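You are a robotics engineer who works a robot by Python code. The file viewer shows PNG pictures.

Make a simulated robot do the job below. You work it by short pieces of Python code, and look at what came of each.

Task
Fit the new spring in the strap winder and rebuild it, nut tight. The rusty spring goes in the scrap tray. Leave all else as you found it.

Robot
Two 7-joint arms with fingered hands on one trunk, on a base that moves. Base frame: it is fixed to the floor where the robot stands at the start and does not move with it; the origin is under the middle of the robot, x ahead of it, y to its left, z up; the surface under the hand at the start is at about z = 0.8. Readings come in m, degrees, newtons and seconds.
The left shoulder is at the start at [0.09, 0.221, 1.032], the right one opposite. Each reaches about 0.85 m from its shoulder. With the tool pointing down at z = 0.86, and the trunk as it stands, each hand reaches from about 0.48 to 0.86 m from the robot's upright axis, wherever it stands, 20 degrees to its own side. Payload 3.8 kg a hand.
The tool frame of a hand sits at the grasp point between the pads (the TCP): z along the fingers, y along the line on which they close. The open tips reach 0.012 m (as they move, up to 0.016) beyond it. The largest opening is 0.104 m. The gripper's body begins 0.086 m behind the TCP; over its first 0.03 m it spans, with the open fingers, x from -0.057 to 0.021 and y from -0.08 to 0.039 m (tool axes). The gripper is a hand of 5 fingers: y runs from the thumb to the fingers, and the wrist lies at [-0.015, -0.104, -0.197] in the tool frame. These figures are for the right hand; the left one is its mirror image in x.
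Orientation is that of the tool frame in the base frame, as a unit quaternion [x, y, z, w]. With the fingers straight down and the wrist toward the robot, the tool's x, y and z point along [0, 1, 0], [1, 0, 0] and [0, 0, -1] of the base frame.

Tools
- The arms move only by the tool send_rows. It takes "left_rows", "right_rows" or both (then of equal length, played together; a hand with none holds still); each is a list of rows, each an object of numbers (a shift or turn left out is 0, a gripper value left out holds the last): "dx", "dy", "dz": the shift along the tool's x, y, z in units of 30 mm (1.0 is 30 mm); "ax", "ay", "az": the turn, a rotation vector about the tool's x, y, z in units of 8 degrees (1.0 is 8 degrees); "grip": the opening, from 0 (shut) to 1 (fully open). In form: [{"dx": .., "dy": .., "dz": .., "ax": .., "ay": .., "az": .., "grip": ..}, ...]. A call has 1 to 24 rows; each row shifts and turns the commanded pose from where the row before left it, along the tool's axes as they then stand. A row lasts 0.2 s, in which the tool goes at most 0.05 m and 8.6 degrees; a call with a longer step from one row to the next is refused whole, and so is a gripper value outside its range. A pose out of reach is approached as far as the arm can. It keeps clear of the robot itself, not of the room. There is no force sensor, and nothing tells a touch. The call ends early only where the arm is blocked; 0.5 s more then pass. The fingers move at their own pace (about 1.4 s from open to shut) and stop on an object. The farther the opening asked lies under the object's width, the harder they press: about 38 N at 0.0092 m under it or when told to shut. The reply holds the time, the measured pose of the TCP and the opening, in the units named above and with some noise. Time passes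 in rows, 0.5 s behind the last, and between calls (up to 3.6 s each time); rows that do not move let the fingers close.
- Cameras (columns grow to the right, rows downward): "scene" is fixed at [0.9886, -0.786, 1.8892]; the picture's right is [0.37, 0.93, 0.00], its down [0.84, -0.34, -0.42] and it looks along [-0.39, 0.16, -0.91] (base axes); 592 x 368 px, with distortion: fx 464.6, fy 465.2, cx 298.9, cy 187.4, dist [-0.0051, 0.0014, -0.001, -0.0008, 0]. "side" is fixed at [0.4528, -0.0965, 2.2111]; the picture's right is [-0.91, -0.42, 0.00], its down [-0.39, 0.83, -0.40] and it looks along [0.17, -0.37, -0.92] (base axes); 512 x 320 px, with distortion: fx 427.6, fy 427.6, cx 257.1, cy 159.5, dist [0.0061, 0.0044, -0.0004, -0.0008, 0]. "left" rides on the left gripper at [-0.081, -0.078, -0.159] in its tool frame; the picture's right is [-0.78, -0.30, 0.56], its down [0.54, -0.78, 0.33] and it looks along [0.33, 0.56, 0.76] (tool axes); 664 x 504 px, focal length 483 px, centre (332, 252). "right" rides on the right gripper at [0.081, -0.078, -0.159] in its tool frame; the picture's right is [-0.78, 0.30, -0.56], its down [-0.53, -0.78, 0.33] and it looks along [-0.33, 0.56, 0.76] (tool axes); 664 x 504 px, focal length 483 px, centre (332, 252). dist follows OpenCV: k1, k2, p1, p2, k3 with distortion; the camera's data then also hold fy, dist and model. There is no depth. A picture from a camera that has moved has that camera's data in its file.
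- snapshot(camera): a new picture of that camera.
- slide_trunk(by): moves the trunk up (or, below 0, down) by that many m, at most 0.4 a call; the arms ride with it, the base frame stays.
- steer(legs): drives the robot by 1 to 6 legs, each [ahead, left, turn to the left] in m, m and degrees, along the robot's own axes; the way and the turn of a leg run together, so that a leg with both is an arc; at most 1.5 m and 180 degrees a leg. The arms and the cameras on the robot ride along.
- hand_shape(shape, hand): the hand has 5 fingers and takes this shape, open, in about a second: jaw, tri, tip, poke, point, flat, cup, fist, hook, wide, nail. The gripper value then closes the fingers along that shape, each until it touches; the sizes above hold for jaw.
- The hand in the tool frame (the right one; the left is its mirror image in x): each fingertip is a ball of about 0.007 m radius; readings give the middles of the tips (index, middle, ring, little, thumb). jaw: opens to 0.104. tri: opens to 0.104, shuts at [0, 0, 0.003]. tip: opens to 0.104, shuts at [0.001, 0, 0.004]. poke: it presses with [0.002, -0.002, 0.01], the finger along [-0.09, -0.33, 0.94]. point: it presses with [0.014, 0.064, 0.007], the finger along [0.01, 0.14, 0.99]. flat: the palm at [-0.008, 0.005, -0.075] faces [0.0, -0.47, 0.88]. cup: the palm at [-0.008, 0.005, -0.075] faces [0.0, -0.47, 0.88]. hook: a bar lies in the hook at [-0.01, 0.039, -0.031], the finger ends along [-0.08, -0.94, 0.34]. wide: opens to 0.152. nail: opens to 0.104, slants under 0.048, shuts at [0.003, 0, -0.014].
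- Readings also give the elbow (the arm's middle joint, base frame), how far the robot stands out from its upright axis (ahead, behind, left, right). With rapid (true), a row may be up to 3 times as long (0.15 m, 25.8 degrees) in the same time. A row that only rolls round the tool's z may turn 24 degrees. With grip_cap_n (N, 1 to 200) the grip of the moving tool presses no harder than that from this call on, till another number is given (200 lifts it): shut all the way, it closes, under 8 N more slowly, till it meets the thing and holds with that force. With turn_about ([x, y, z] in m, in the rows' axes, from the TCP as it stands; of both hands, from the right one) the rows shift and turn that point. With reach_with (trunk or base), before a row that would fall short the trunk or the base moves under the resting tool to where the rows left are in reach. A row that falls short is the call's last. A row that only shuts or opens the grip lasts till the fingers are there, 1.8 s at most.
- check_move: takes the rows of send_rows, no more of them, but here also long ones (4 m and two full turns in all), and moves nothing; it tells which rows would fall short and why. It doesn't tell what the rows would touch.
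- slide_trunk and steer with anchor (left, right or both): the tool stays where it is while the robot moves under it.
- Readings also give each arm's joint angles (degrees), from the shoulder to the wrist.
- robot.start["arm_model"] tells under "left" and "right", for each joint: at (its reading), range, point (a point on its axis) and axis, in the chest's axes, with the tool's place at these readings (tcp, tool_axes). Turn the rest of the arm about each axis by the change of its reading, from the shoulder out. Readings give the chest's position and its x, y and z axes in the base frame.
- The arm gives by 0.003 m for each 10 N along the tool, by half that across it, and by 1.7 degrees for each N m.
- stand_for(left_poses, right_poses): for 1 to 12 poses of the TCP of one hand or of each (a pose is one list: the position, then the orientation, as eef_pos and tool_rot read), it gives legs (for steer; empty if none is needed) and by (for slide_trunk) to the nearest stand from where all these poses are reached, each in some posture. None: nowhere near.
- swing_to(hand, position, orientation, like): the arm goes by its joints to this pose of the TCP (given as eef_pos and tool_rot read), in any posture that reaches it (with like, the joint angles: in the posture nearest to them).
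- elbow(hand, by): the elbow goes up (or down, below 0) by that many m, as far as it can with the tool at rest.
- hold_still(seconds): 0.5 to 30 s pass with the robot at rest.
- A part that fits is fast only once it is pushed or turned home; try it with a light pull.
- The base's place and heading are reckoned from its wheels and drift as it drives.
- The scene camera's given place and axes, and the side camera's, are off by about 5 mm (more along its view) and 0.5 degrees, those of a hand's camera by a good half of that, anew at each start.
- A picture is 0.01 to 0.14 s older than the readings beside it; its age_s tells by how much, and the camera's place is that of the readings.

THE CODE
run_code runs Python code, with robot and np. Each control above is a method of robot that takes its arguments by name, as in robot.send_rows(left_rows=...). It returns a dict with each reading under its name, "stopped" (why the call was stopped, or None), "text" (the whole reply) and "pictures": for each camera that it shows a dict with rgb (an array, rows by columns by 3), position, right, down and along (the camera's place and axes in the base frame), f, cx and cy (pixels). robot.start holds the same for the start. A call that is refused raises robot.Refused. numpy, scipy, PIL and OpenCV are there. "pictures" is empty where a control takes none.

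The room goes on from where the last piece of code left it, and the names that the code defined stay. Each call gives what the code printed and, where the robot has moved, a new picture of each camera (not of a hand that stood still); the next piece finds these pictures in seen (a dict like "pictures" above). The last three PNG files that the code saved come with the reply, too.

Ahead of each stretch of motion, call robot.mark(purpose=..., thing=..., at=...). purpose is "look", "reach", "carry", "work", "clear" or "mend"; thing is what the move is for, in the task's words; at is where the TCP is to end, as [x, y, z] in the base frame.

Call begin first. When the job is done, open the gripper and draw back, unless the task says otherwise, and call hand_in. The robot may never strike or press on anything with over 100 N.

Request:
begin()

```text
The code runs in /workdir/runs/start0.
t: 0.0
left_eef_pos: [0.4927, -0.0585, 1.0558]
left_tool_rot: [0.707, 0.708, 0.0, -0.001]
left_gripper_width: 0.1035
left_shape: jaw
left_fingertips: [[-0.006, 0.0583, 0.0027], [0.0109, 0.0593, 0.0042], [0.0281, 0.0596, 0.0001], [0.0431, 0.0575, -0.0197], [0.0003, -0.0591, 0.0011]]
left_joint angles: [114.2, 8.8, -60.2, 96.9, 61.4, -115.2, 73.9]
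left_elbow: [0.3776, 0.2416, 1.0898]
right_eef_pos: [0.3913, -0.4599, 0.9681]
right_tool_rot: [0.707, 0.708, 0.0, -0.001]
right_gripper_width: 0.1035
right_shape: jaw
right_fingertips: [[0.0068, 0.0575, 0.0032], [-0.0112, 0.0588, 0.0034], [-0.0282, 0.0588, 0.0007], [-0.0424, 0.057, -0.0191], [-0.0003, -0.0594, 0.002]]
right_joint angles: [68.0, 132.9, -44.7, 123.4, 118.8, -51.1, 0.3]
right_elbow: [-0.0443, -0.4532, 1.1619]
trunk travel left (down, up): [-0.125, 0.331]
robot x, y, heading: [0.0005, 0.0006, 0.1]
stands out: [0.57, 0.316, 0.306, 0.522]
chest position: [0.0523, 0.0003, 1.0429]
chest axes: [[0.9593, 0.0, -0.2825], [0.0, 1.0, 0.0001], [0.2825, -0.0001, 0.9593]]
at 0 s; pictures: scene, right, left, side
```

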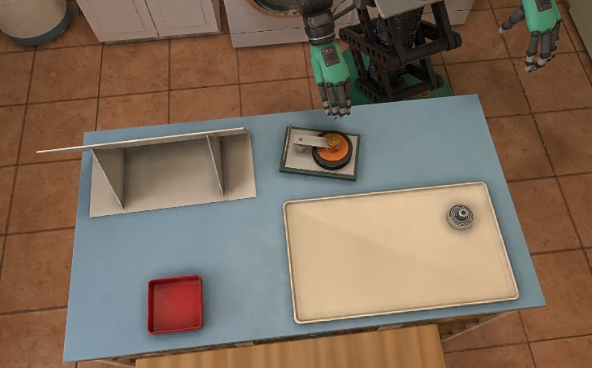

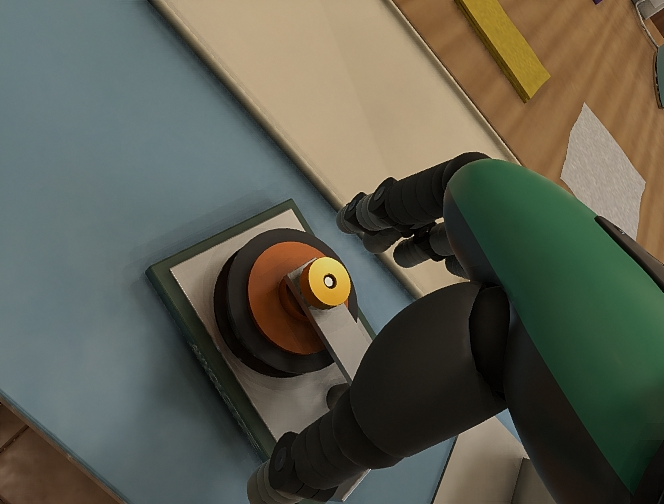

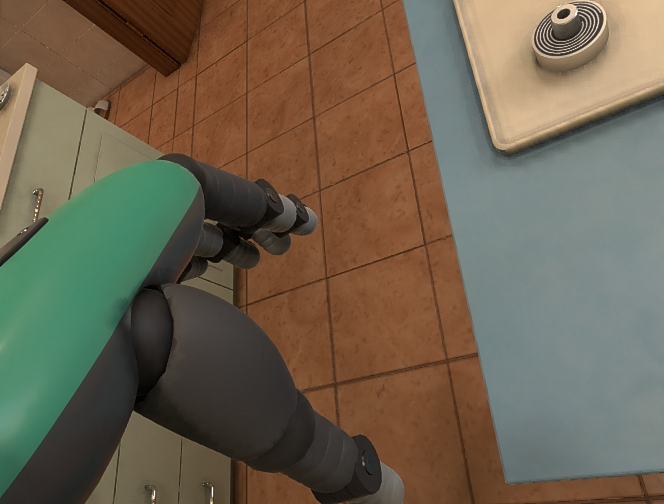

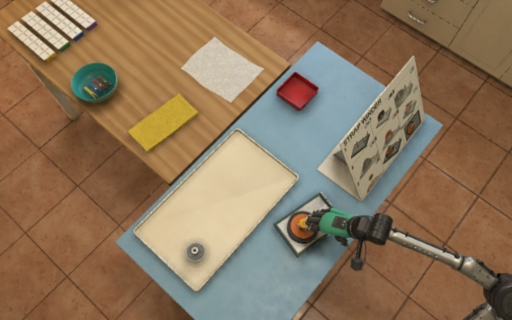

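```python
import numpy as np, cv2
from PIL import Image
print(robot.start.keys())
P=robot.start['pictures']
for k,v in P.items():
    print(k,{a:b for a,b in v.items() if a!='rgb'}, v['rgb'].shape)
def crop(pic,box,s,name):
    im=Image.fromarray(pic['rgb'] if isinstance(pic,dict) else pic).crop(box)
    im=im.resize((int(im.width*s),int(im.height*s)),Image.BICUBIC); im.save(name)
crop(P['side'],(300,40,450,210),7,'a.png')
crop(P['scene'],(260,90,390,200),8,'b.png')
crop(P['right'],(130,170,430,504),3,'c.png')
print(robot.start['arm_model'])
```

```text
dict_keys(['stopped', 'text', 't', 'left_eef_pos', 'left_tool_rot', 'left_gripper_width', 'left_shape', 'left_fingertips', 'left_joint angles', 'left_elbow', 'right_eef_pos', 'right_tool_rot', 'right_gripper_width', 'right_shape', 'right_fingertips', 'right_joint angles', 'right_elbow', 'trunk travel left (down, up)', 'robot x, y, heading', 'stands out', 'chest position', 'chest axes', 'pictures', 'arm_model'])
scene {'position': array([ 0.9886, -0.786 ,  1.8892]), 'right': array([0.3738, 0.9275, 0.    ]), 'down': array([ 0.8429, -0.3397, -0.4173]), 'along': array([-0.387 ,  0.156 , -0.9088]), 'f': 464.6, 'cx': 298.9, 'cy': 187.4, 'fy': 465.2, 'dist': array([-0.0051,  0.0014, -0.001 , -0.0008,  0.    ]), 'model': 'radial', 'age_s': 0.044} (368, 592, 3)
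right {'position': array([ 0.3134, -0.3777,  1.1285]), 'right': array([ 0.2963, -0.776 ,  0.5568]), 'down': array([-0.7769, -0.5349, -0.3321]), 'along': array([ 0.5555, -0.3342, -0.7614]), 'f': 482.9, 'cx': 332.0, 'cy': 252.0, 'age_s': 0.044} (504, 664, 3)
left {'position': array([ 0.4162, -0.1387,  1.2149]), 'right': array([-0.296 , -0.7766, -0.5561]), 'down': array([-0.7775,  0.5341, -0.3321]), 'along': array([ 0.5549,  0.334 , -0.7619]), 'f': 482.9, 'cx': 332.0, 'cy': 252.0, 'age_s': 0.044} (504, 664, 3)
side {'position': array([ 0.4528, -0.0965,  2.2111]), 'right': array([-0.9065, -0.4222,  0.    ]), 'down': array([-0.3863,  0.8294, -0.4036]), 'along': array([ 0.1704, -0.3658, -0.915 ]), 'f': 427.6, 'cx': 257.1, 'cy': 159.5, 'fy': 427.6, 'dist': array([ 0.0061,  0.0044, -0.0004, -0.0008,  0.    ]), 'model': 'radial', 'age_s': 0.032} (320, 512, 3)
{'left': {'at': [114.24, 8.84, -60.21, 96.95, 61.44, -115.17, 73.92], 'range': [[-66.0, 170.0], [-23.0, 147.0], [-147.0, 147.0], [2.0, 144.0], [-164.0, 164.0], [-115.0, 115.0], [-172.0, 172.0]], 'point': [[0.0397, 0.1522, 0.0002], [0.0397, 0.2212, 0.0002], [0.1186, 0.2347, 0.0357], [0.3003, 0.2407, 0.1337], [0.3064, 0.1509, 0.1952], [0.2638, -0.0431, 0.2967], [0.308, -0.0431, 0.2639]], 'axis': [[0.0, -1.0, 0.0001], [-0.4109, 0.0001, 0.9117], [-0.9009, -0.1537, -0.406], [0.4262, -0.491, -0.7598], [0.1909, 0.8698, -0.455], [-0.5729, -0.2776, -0.7712], [-0.8026, -0.0008, 0.5965]], 'slides': [False, False, False, False, False, False, False], 'tcp': [0.4197, -0.058, 0.1369], 'tool_axes': [[-0.001, 1.0, -0.0001], [0.9594, 0.001, 0.282], [0.282, 0.0002, -0.9594]]}, 'right': {'at': [68.02, 132.87, -44.69, 123.36, 118.77, -51.07, 0.28], 'range': [[-66.0, 170.0], [-23.0, 147.0], [-147.0, 147.0], [2.0, 144.0], [-164.0, 164.0], [-115.0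, 115.0], [-172.0, 172.0]], 'point': [[0.0397, -0.152, 0.0002], [0.0397, -0.221, 0.0002], [-0.0156, -0.2852, 0.0225], [-0.1226, -0.4491, 0.0884], [-0.0244, -0.4747, 0.1285], [0.1915, -0.4739, 0.1841], [0.2357, -0.4739, 0.1513]], 'axis': [[0.0, -1.0, 0.0001], [-0.3741, -0.0001, -0.9274], [-0.631, -0.7328, 0.2546], [-0.2201, 0.4838, 0.847], [0.9683, 0.0034, 0.2497], [0.0026, -1.0, 0.0036], [0.8027, -0.0001, -0.5964]], 'slides': [False, False, False, False, False, False, False], 'tcp': [0.3474, -0.4589, 0.0244], 'tool_axes': [[0.0003, 1.0, 0.0002], [0.9594, -0.0003, 0.2822], [0.2822, 0.0001, -0.9594]]}}
at 0 s; pictures: a.png, b.png, c.png
```

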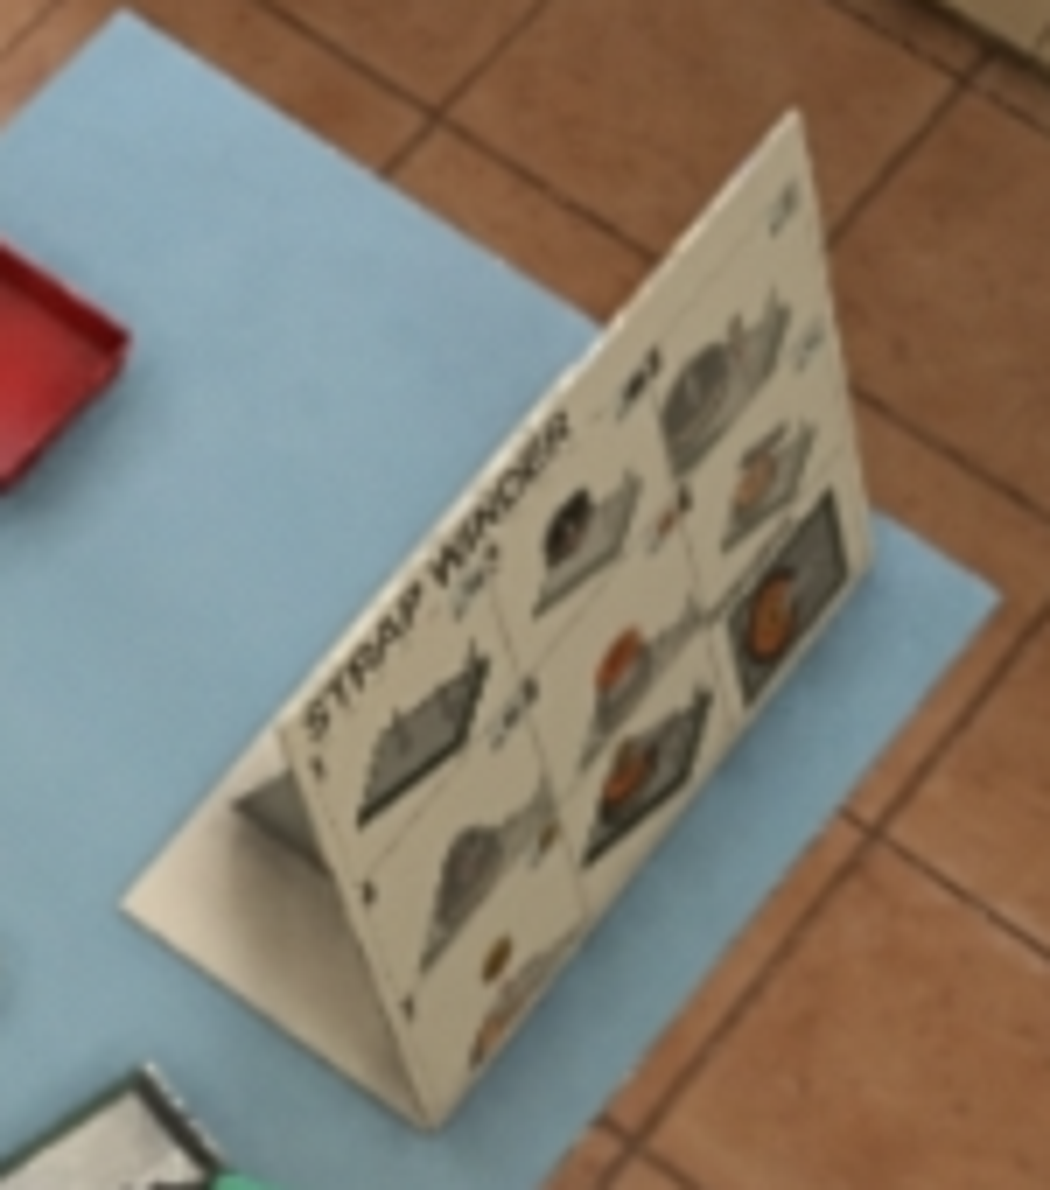

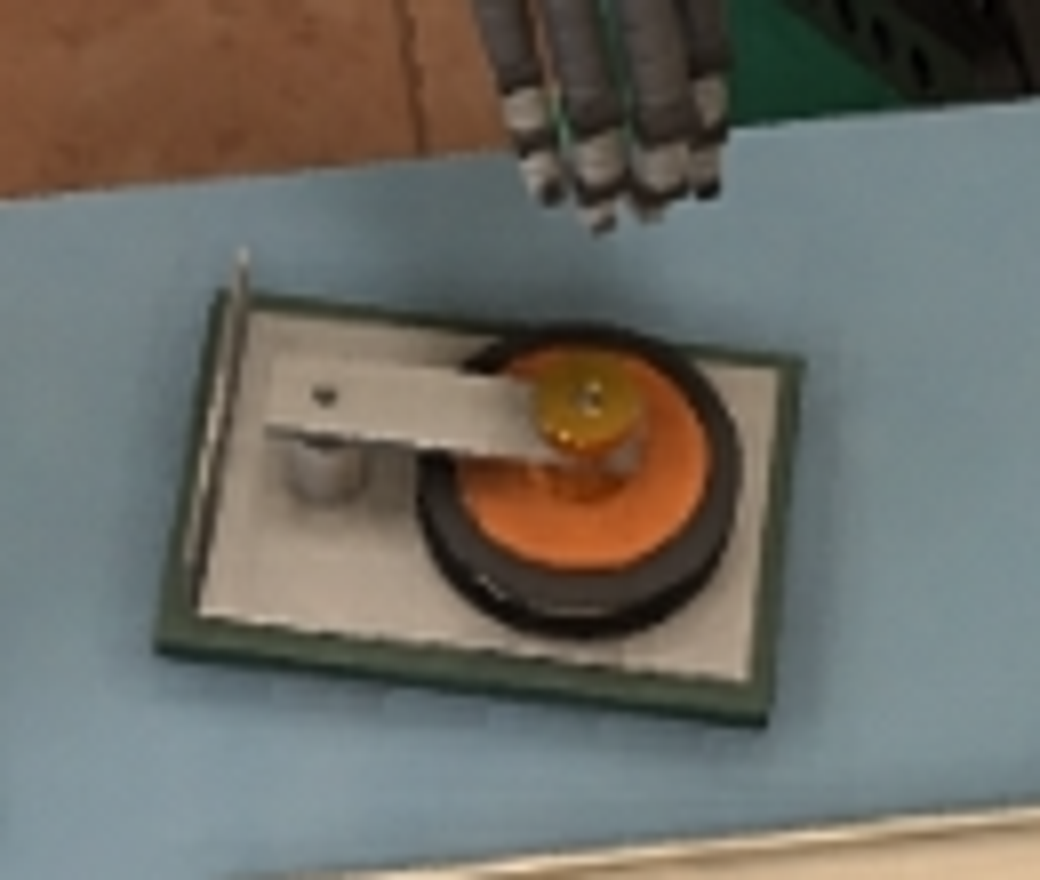

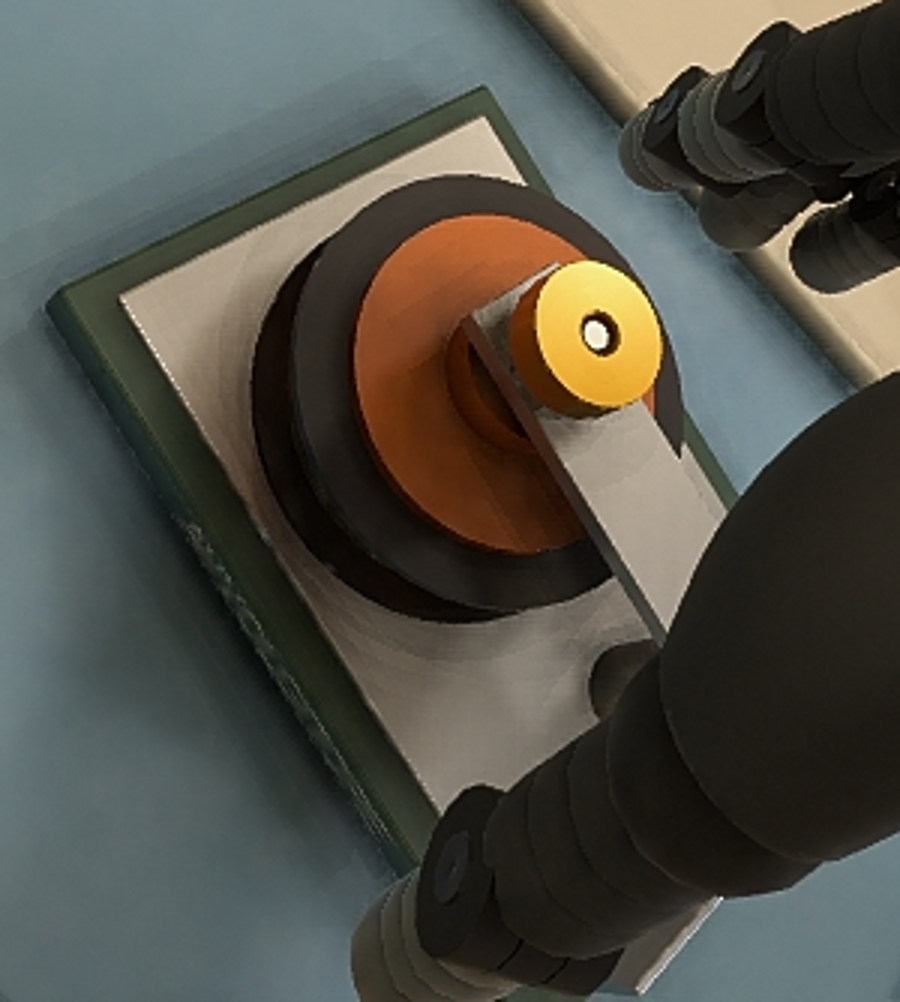

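```python
def avg(cam,n=8):
    acc=None
    for i in range(n):
        r=robot.snapshot(camera=cam); p=r['pictures'][cam]
        acc=p['rgb'].astype(float) if acc is None else acc+p['rgb']
    p=dict(p); p['rgb']=np.clip(acc/n+0.5,0,255).astype(np.uint8); return p
def ray(p,u,v):
    fy=p.get('fy',p['f'])
    if 'dist' in p:
        K=np.array([[p['f'],0,p['cx']],[0,fy,p['cy']],[0,0,1]])
        x,y=cv2.undistortPoints(np.array([[[u,v]]],float),K,np.array(p['dist'],float))[0,0]
    else:
        x,y=(u-p['cx'])/p['f'],(v-p['cy'])/fy
    d=np.array(p['along'])+x*np.array(p['right'])+y*np.array(p['down'])
    return np.array(p['position']),d/np.linalg.norm(d)
def onz(p,u,v,z):
    o,d=ray(p,u,v); return o+d*(z-o[2])/d[2]
def proj(p,X):
    X=np.atleast_2d(X)-np.array(p['position'])
    x=X@p['right']/(X@p['along']); y=X@p['down']/(X@p['along'])
    if 'dist' in p:
        k1,k2,p1,p2,k3=p['dist']; r2=x*x+y*y; q=1+k1*r2+k2*r2*r2+k3*r2**3
        x,y=x*q+2*p1*x*y+p2*(r2+2*x*x), y*q+p1*(r2+2*y*y)+2*p2*x*y
    return np.stack([p['cx']+p['f']*x,p['cy']+p.get('fy',p['f'])*y],-1)
def tri(obs):
    A=np.zeros((3,3));b=np.zeros(3)
    rs=[ray(p,u,v) for p,u,v in obs]
    for o,d in rs:
        M=np.eye(3)-np.outer(d,d);A+=M;b+=M@o
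    X=np.linalg.solve(A,b)
    return X,[round(float(np.linalg.norm(np.cross(X-o,d))),4) for o,d in rs]
S0=avg('scene'); D0=avg('side'); R0=avg('right'); L0=avg('left')
# board corners in side
src=np.float32([[300+277/7,40+728/7],[300+795/7,40+110/7],[300+872/7,40+565/7],[300+428/7,40+1135/7]])
dst=np.float32([[0,0],[1200,0],[1200,900],[0,900]])
H=cv2.getPerspectiveTransform(src-0.5,dst)
Image.fromarray(cv2.warpPerspective(D0['rgb'],H,(1200,900),flags=cv2.INTER_LANCZOS4)).save('a.png')
Image.fromarray(S0['rgb']).resize((1776,1104),Image.BICUBIC).save('b.png')
crop(D0,(100,20,460,320),4,'c.png')
```

```text
at 0 s; pictures: a.png, b.png, c.png
```

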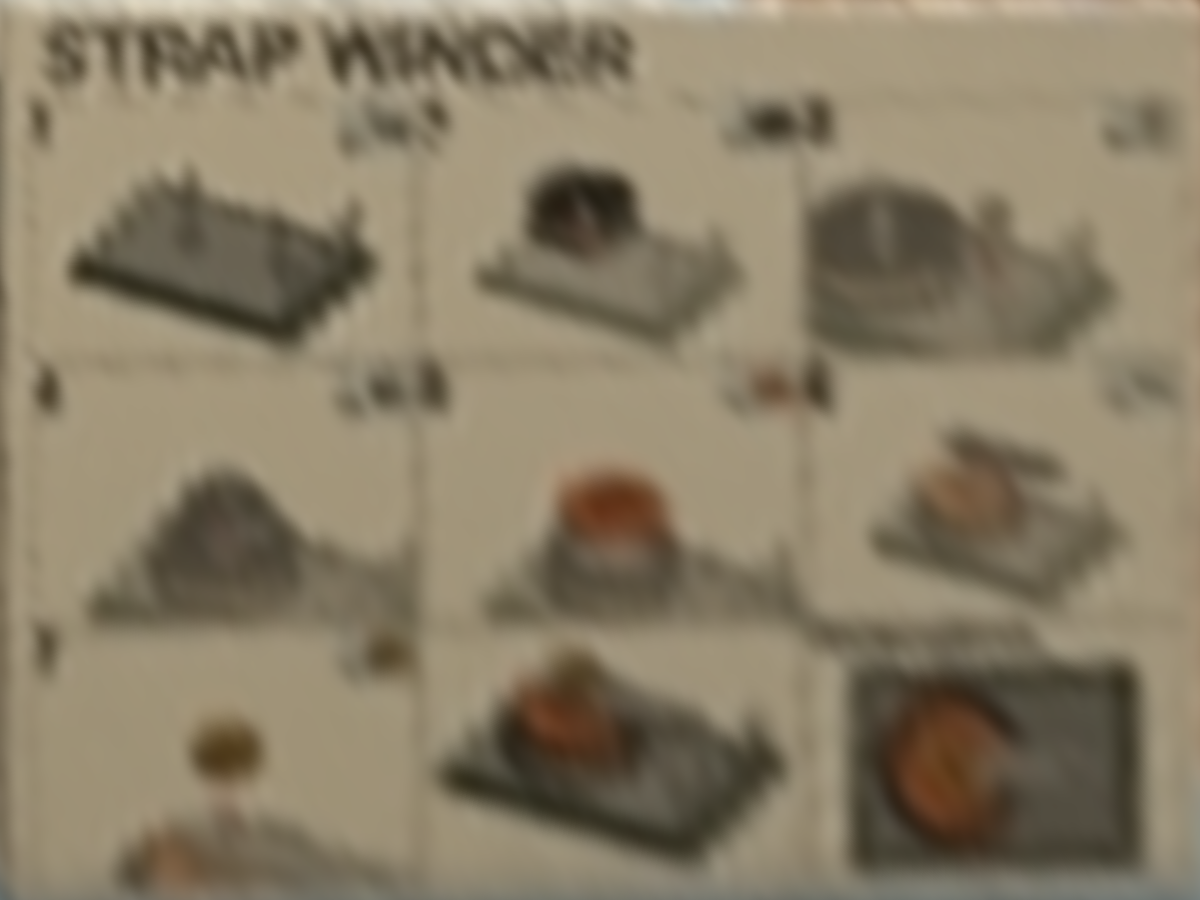

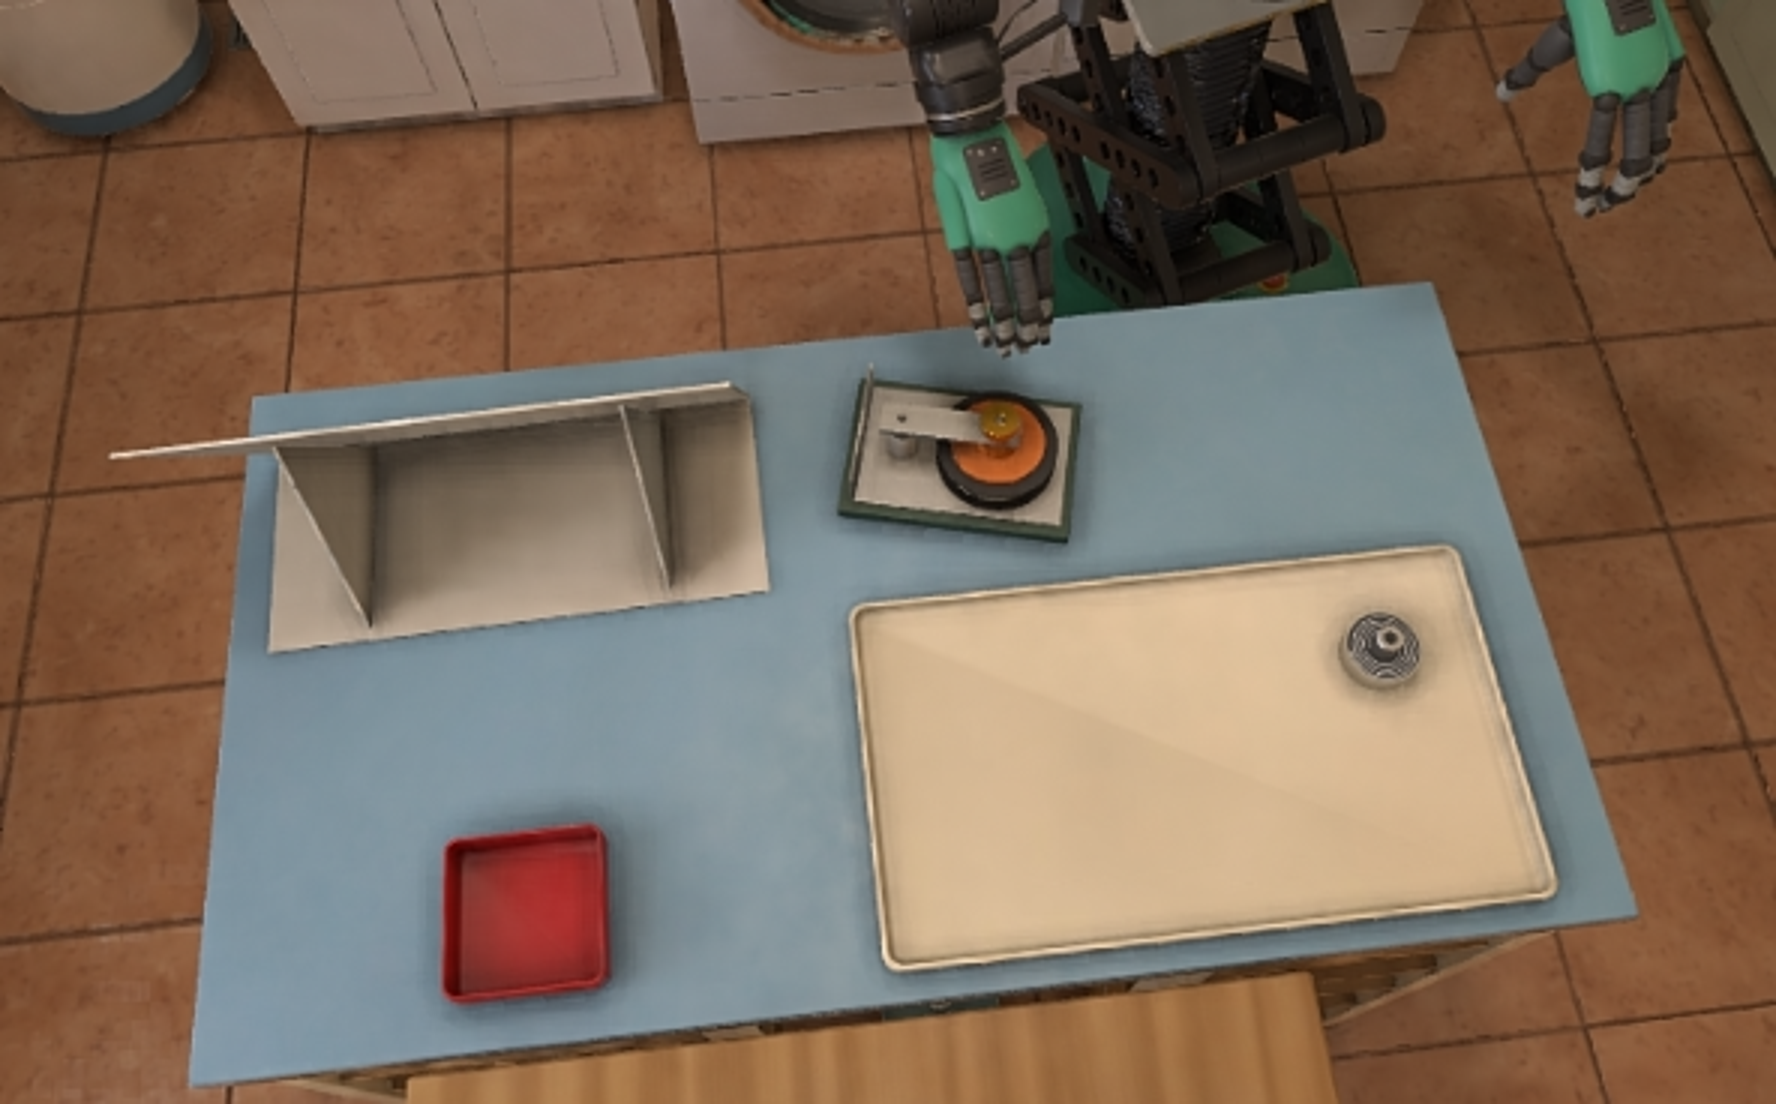

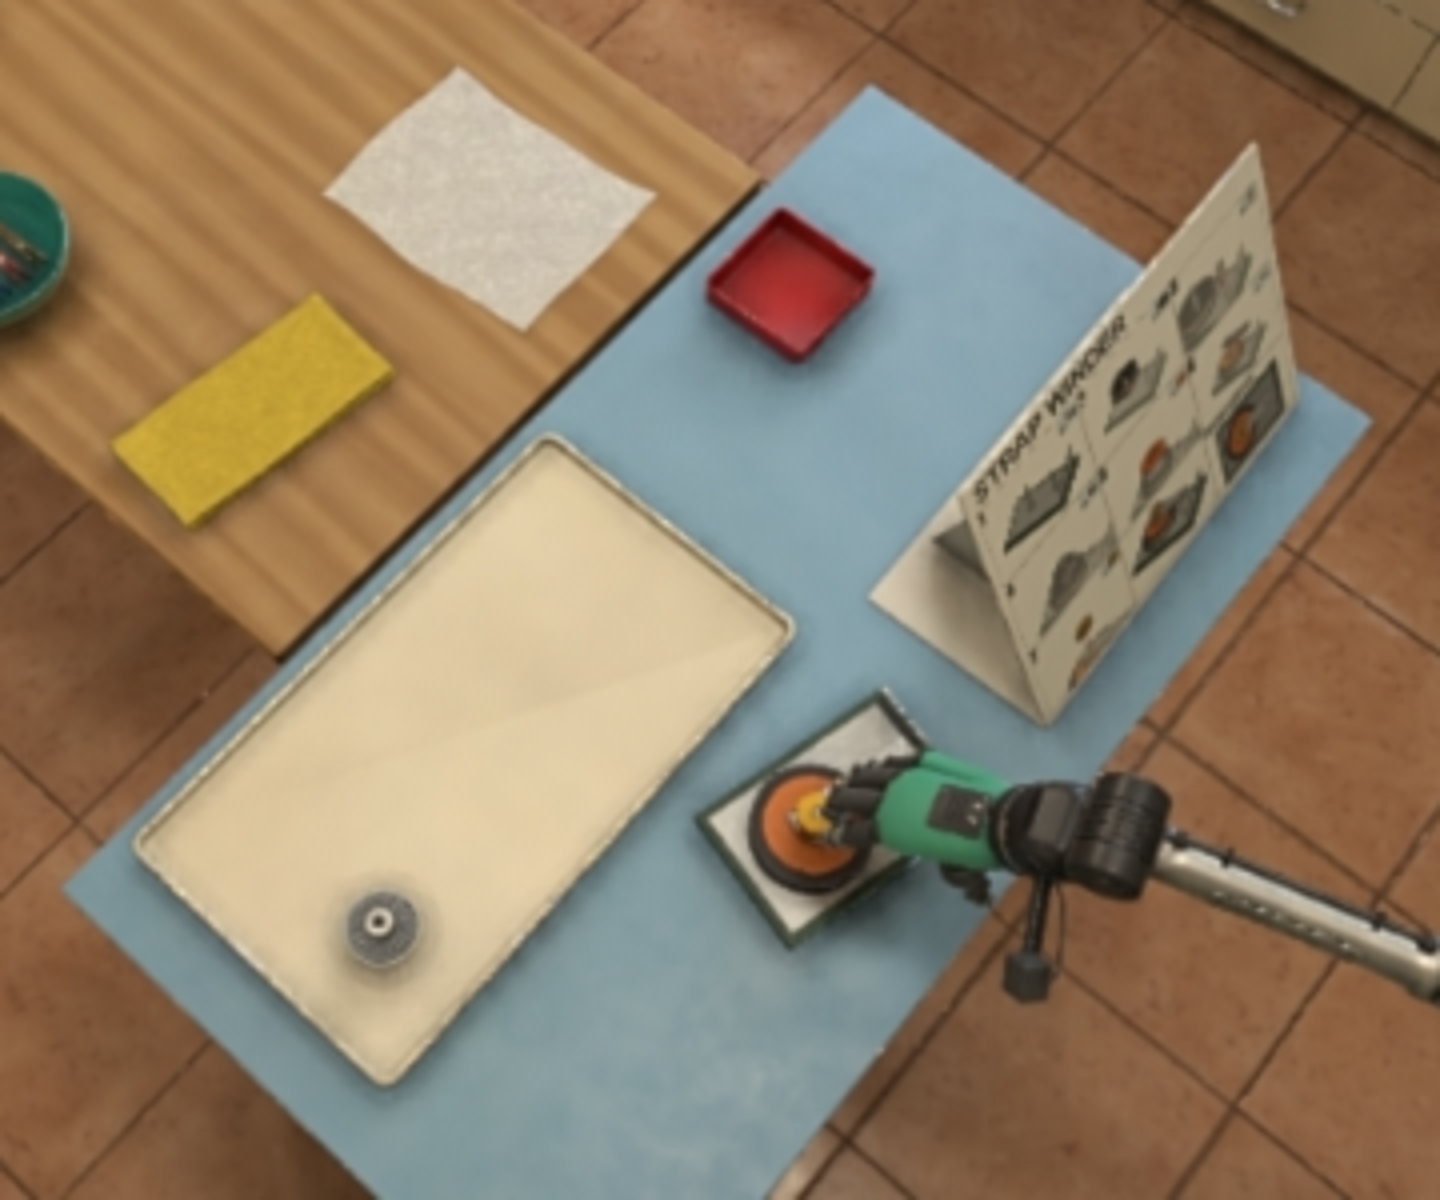

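```python
np.set_printoptions(precision=4,suppress=True,linewidth=150)
s=lambda x,y:(S0,x/3,y/3); d=lambda x,y:(D0,100+x/4,20+y/4); r_=lambda x,y:(R0,130+x/3,170+y/3); sb=lambda x,y:(S0,260+x/8,90+y/8)
for n,o in dict(t1=[s(252,397),d(1372,420)],t2=[s(190,1086),d(868,85)],t3=[s(1637,915),d(62,887)],
 bt1=[s(730,384),d(960,497)],bt2=[s(110,456),d(1254,143)],bb=[s(769,590),d(868,597)],bb2=[s(750,398),d(1046,727)],
 spring=[s(1389,637),d(378,921)],spring3=[s(1389,637),d(378,921),(L0,564,13)],
 nut=[sb(590,398),r_(598,333)],
 base1=[sb(803,360),d(792,945),r_(50,297)],base2=[sb(770,706),d(697,820),r_(487,88)],base3=[sb(156,640),d(882,692)],
 pl1=[sb(778,367),r_(120,297)],pl2=[sb(750,682),r_(485,117)],
 red1=[s(447,843),d(874,272)],red2=[s(600,826),d(797,360)],red3=[s(607,987),d(708,288)],red4=[s(447,1000),d(780,210)],
 tr1=[s(853,607),d(795,625)],tr2=[s(1455,547),d(387,1085)],tr3=[s(1556,895),d(135,847)],tr4=[s(888,968),d(550,433)]).items():
    print(n,*tri(o))
crop(L0,(490,0,650,110),7,'a.png')
crop(R0,(200,210,380,400),6,'b.png')
crop(S0,(270,105,370,190),11,'c.png')
```

```text
t1 [ 0.1447 -1.0849  0.792 ] [0.0022, 0.0022]
t2 [ 0.7195 -1.2434  0.7969] [0.0044, 0.0044]
t3 [ 1.0138 -0.1892  0.8119] [0.0032, 0.0032]
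bt1 [ 0.4654 -0.7024  1.0631] [0.0029, 0.0029]
bt2 [ 0.3588 -1.1121  1.0573] [0.0022, 0.0022]
bb [ 0.5076 -0.712   0.8044] [0.0032, 0.0032]
bb2 [ 0.3236 -0.6638  0.8053] [0.0029, 0.0029]
spring [ 0.7542 -0.2692  0.8537] [0.0019, 0.0019]
spring3 [ 0.754  -0.2681  0.85  ] [0.002, 0.0027, 0.0014]
nut [ 0.4714 -0.4869  0.8865] [0.0029, 0.0029]
base1 [ 0.4476 -0.3953  0.816 ] [0.0047, 0.0041, 0.0027]
base2 [ 0.5613 -0.4601  0.8194] [0.0044, 0.002, 0.0028]
base3 [ 0.4632 -0.6311  0.813 ] [0.0028, 0.0028]
pl1 [ 0.4515 -0.4049  0.8222] [0.0027, 0.0027]
pl2 [ 0.5528 -0.4625  0.8202] [0.0035, 0.0035]
red1 [ 0.6256 -1.0144  0.8298] [0.0033, 0.0033]
red2 [ 0.6552 -0.9014  0.8206] [0.0015, 0.0015]
red3 [ 0.7677 -0.9365  0.8165] [0.0075, 0.0075]
red4 [ 0.7364 -1.0457  0.8231] [0.0043, 0.0043]
tr1 [ 0.5552 -0.6536  0.8203] [0.0033, 0.0033]
tr2 [ 0.6955 -0.1621  0.8238] [0.0041, 0.0041]
tr3 [ 0.9764 -0.2419  0.8173] [0.0046, 0.0046]
tr4 [ 0.8349 -0.7353  0.8149] [0.0046, 0.0046]
at 0 s; pictures: a.png, b.png, c.png
```

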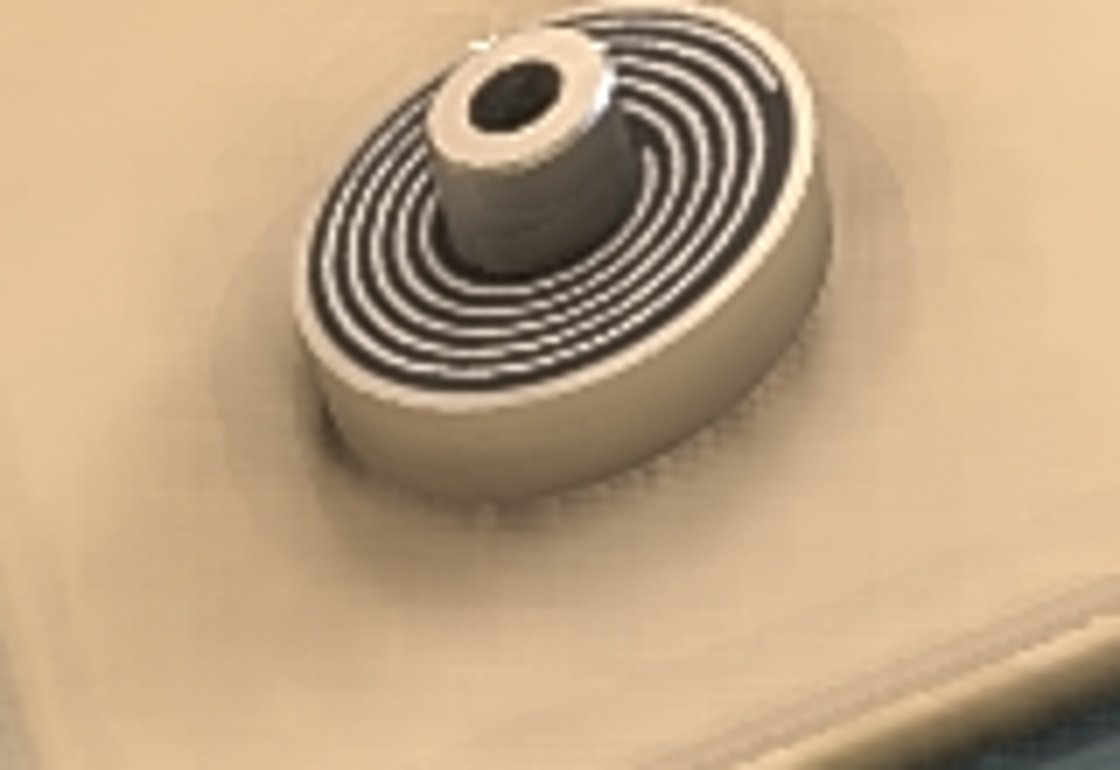

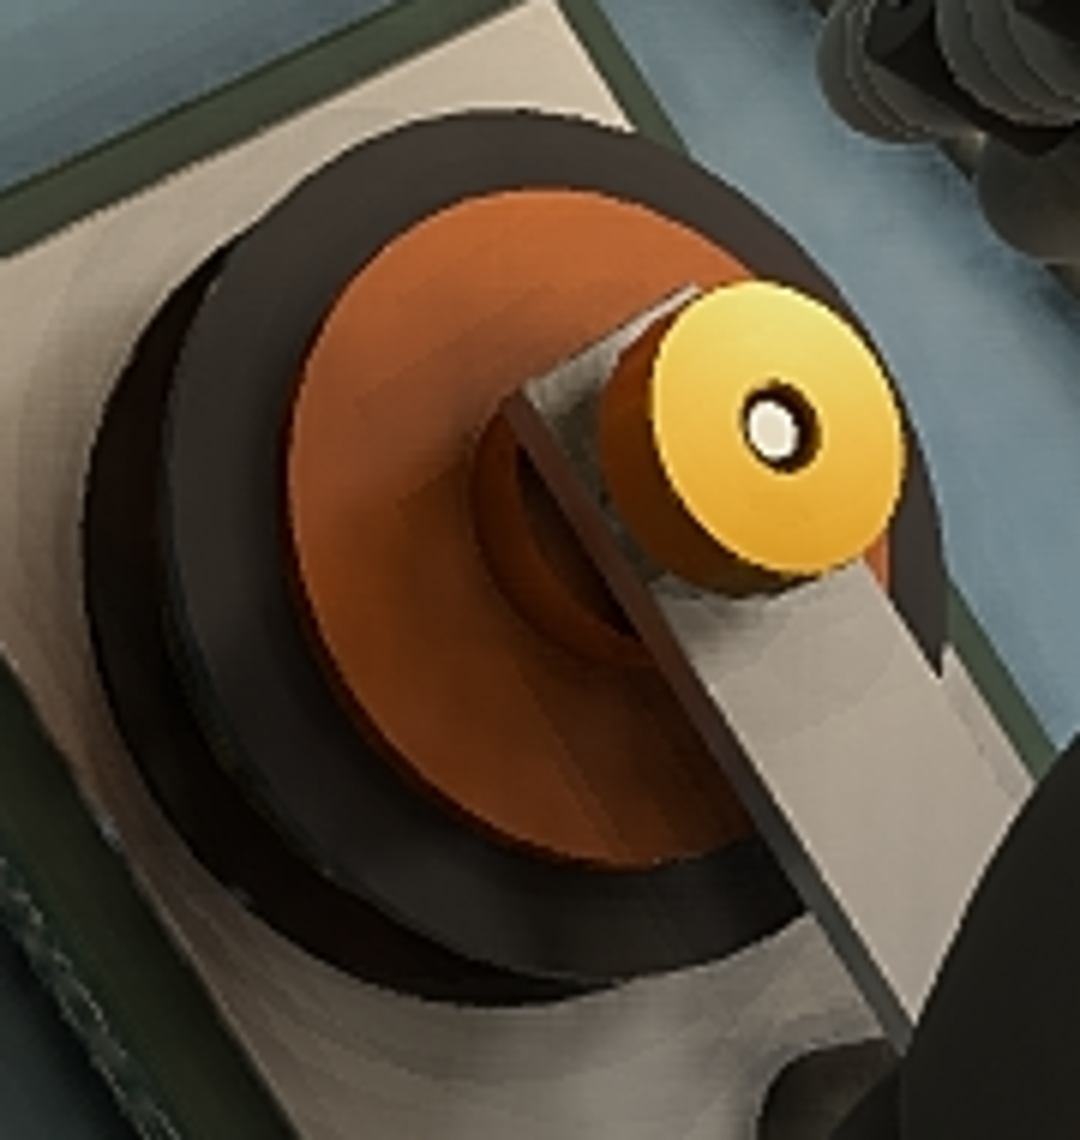

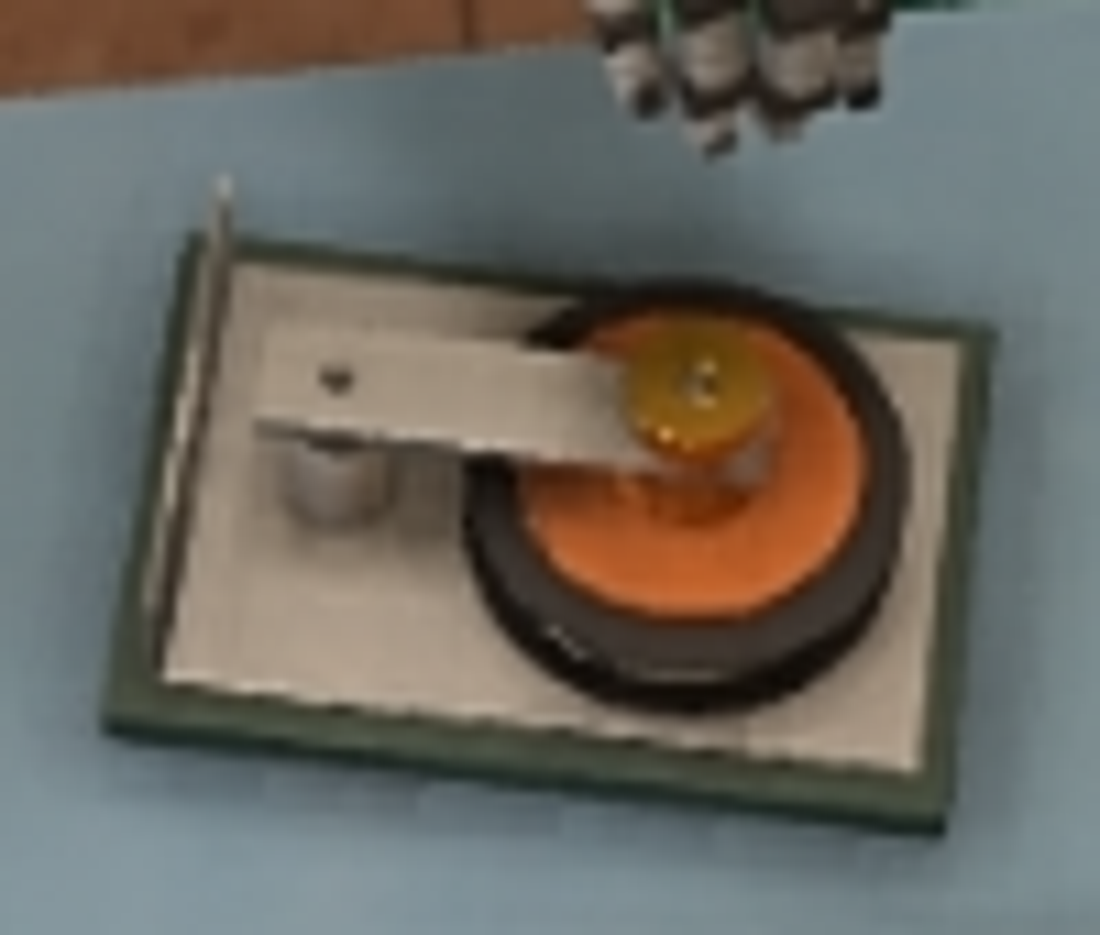

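```python
from scipy.spatial.transform import Rotation as Rot
def Rdown(yaw,pitch=0):
    # yaw: heading of tool y (deg); pitch>0 tilts the fingers forward (along tool y)
    R0_=np.array([[0,1,0],[1,0,0],[0,0,-1]],float).T
    return Rot.from_euler('z',yaw,degrees=True).as_matrix()@R0_@Rot.from_euler('x',-pitch,degrees=True).as_matrix()
def pose(p,R): return [float(x) for x in p]+[float(x) for x in Rot.from_matrix(R).as_quat()]
print(Rdown(0,20))
nut=np.array([0.471,-0.487,0.882]); scrap=np.array([0.696,-0.975,0.84]); newsp=np.array([0.754,-0.268,0.842])
def sf(**k):
    r=robot.stand_for(**k); print({a:b for a,b in r.items() if a not in('pictures',)})
sf(right_poses=[pose(scrap,Rdown(-30))])
sf(right_poses=[pose(scrap,Rdown(-50))])
sf(right_poses=[pose(scrap,Rdown(-40,25))])
sf(right_poses=[pose(nut,Rdown(y)) for y in (-90,-60,-30,0,30,60)])
sf(right_poses=[pose(nut,Rdown(y)) for y in (-60,-30,0,30,60)]+[pose(scrap,Rdown(-40,10))])
sf(right_poses=[pose(newsp,Rdown(0))])
print(onz(D0,380,10,0),onz(D0,512,70,0),onz(S0,0,0,0),onz(S0,100,43,0),onz(S0,220,33,0),onz(S0,233,47,0),onz(S0,465,24,0))
Image.fromarray(D0['rgb']).resize((1536,960),Image.BICUBIC).save('a.png')
```

```text
[[ 0.      0.9397  0.342 ]
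 [ 1.      0.      0.    ]
 [ 0.      0.342  -0.9397]]
{'stopped': None, 'text': 'legs: [[0.0, -0.525, 0.0], [0.0, 0.0, 15.0]]\nby: -0.1', 'legs': [[0.0, -0.525, 0.0], [0.0, 0.0, 15.0]], 'by': -0.1}
{'stopped': None, 'text': 'legs: [[0.0, -0.525, 0.0], [0.0, 0.0, 15.0]]\nby: -0.1', 'legs': [[0.0, -0.525, 0.0], [0.0, 0.0, 15.0]], 'by': -0.1}
{'stopped': None, 'text': 'legs: [[0.0, -0.375, 0.0]]\nby: -0.1', 'legs': [[0.0, -0.375, 0.0]], 'by': -0.1}
{'stopped': None, 'text': 'legs: []\nby: 0.0', 'legs': [], 'by': 0.0}
{'stopped': None, 'text': 'legs: [[0.0, -0.375, 0.0], [0.0, 0.0, 15.0]]\nby: -0.1', 'legs': [[0.0, -0.375, 0.0], [0.0, 0.0, 15.0]], 'by': -0.1}
{'stopped': None, 'text': 'legs: [[0.075, 0.0, 0.0]]\nby: 0.0', 'legs': [[0.075, 0.0, 0.0]], 'by': 0.0}
[ 0.581  -2.3148  0.    ] [-0.3148 -2.1993  0.    ] [-1.4767 -1.561   0.    ] [-0.9708 -1.1145  0.    ] [-0.8015 -0.5131  0.    ] [-0.6865 -0.4795  0.    ] [-0.373   0.7198 -0.    ]
at 0 s; pictures: scene, side, a.png
```

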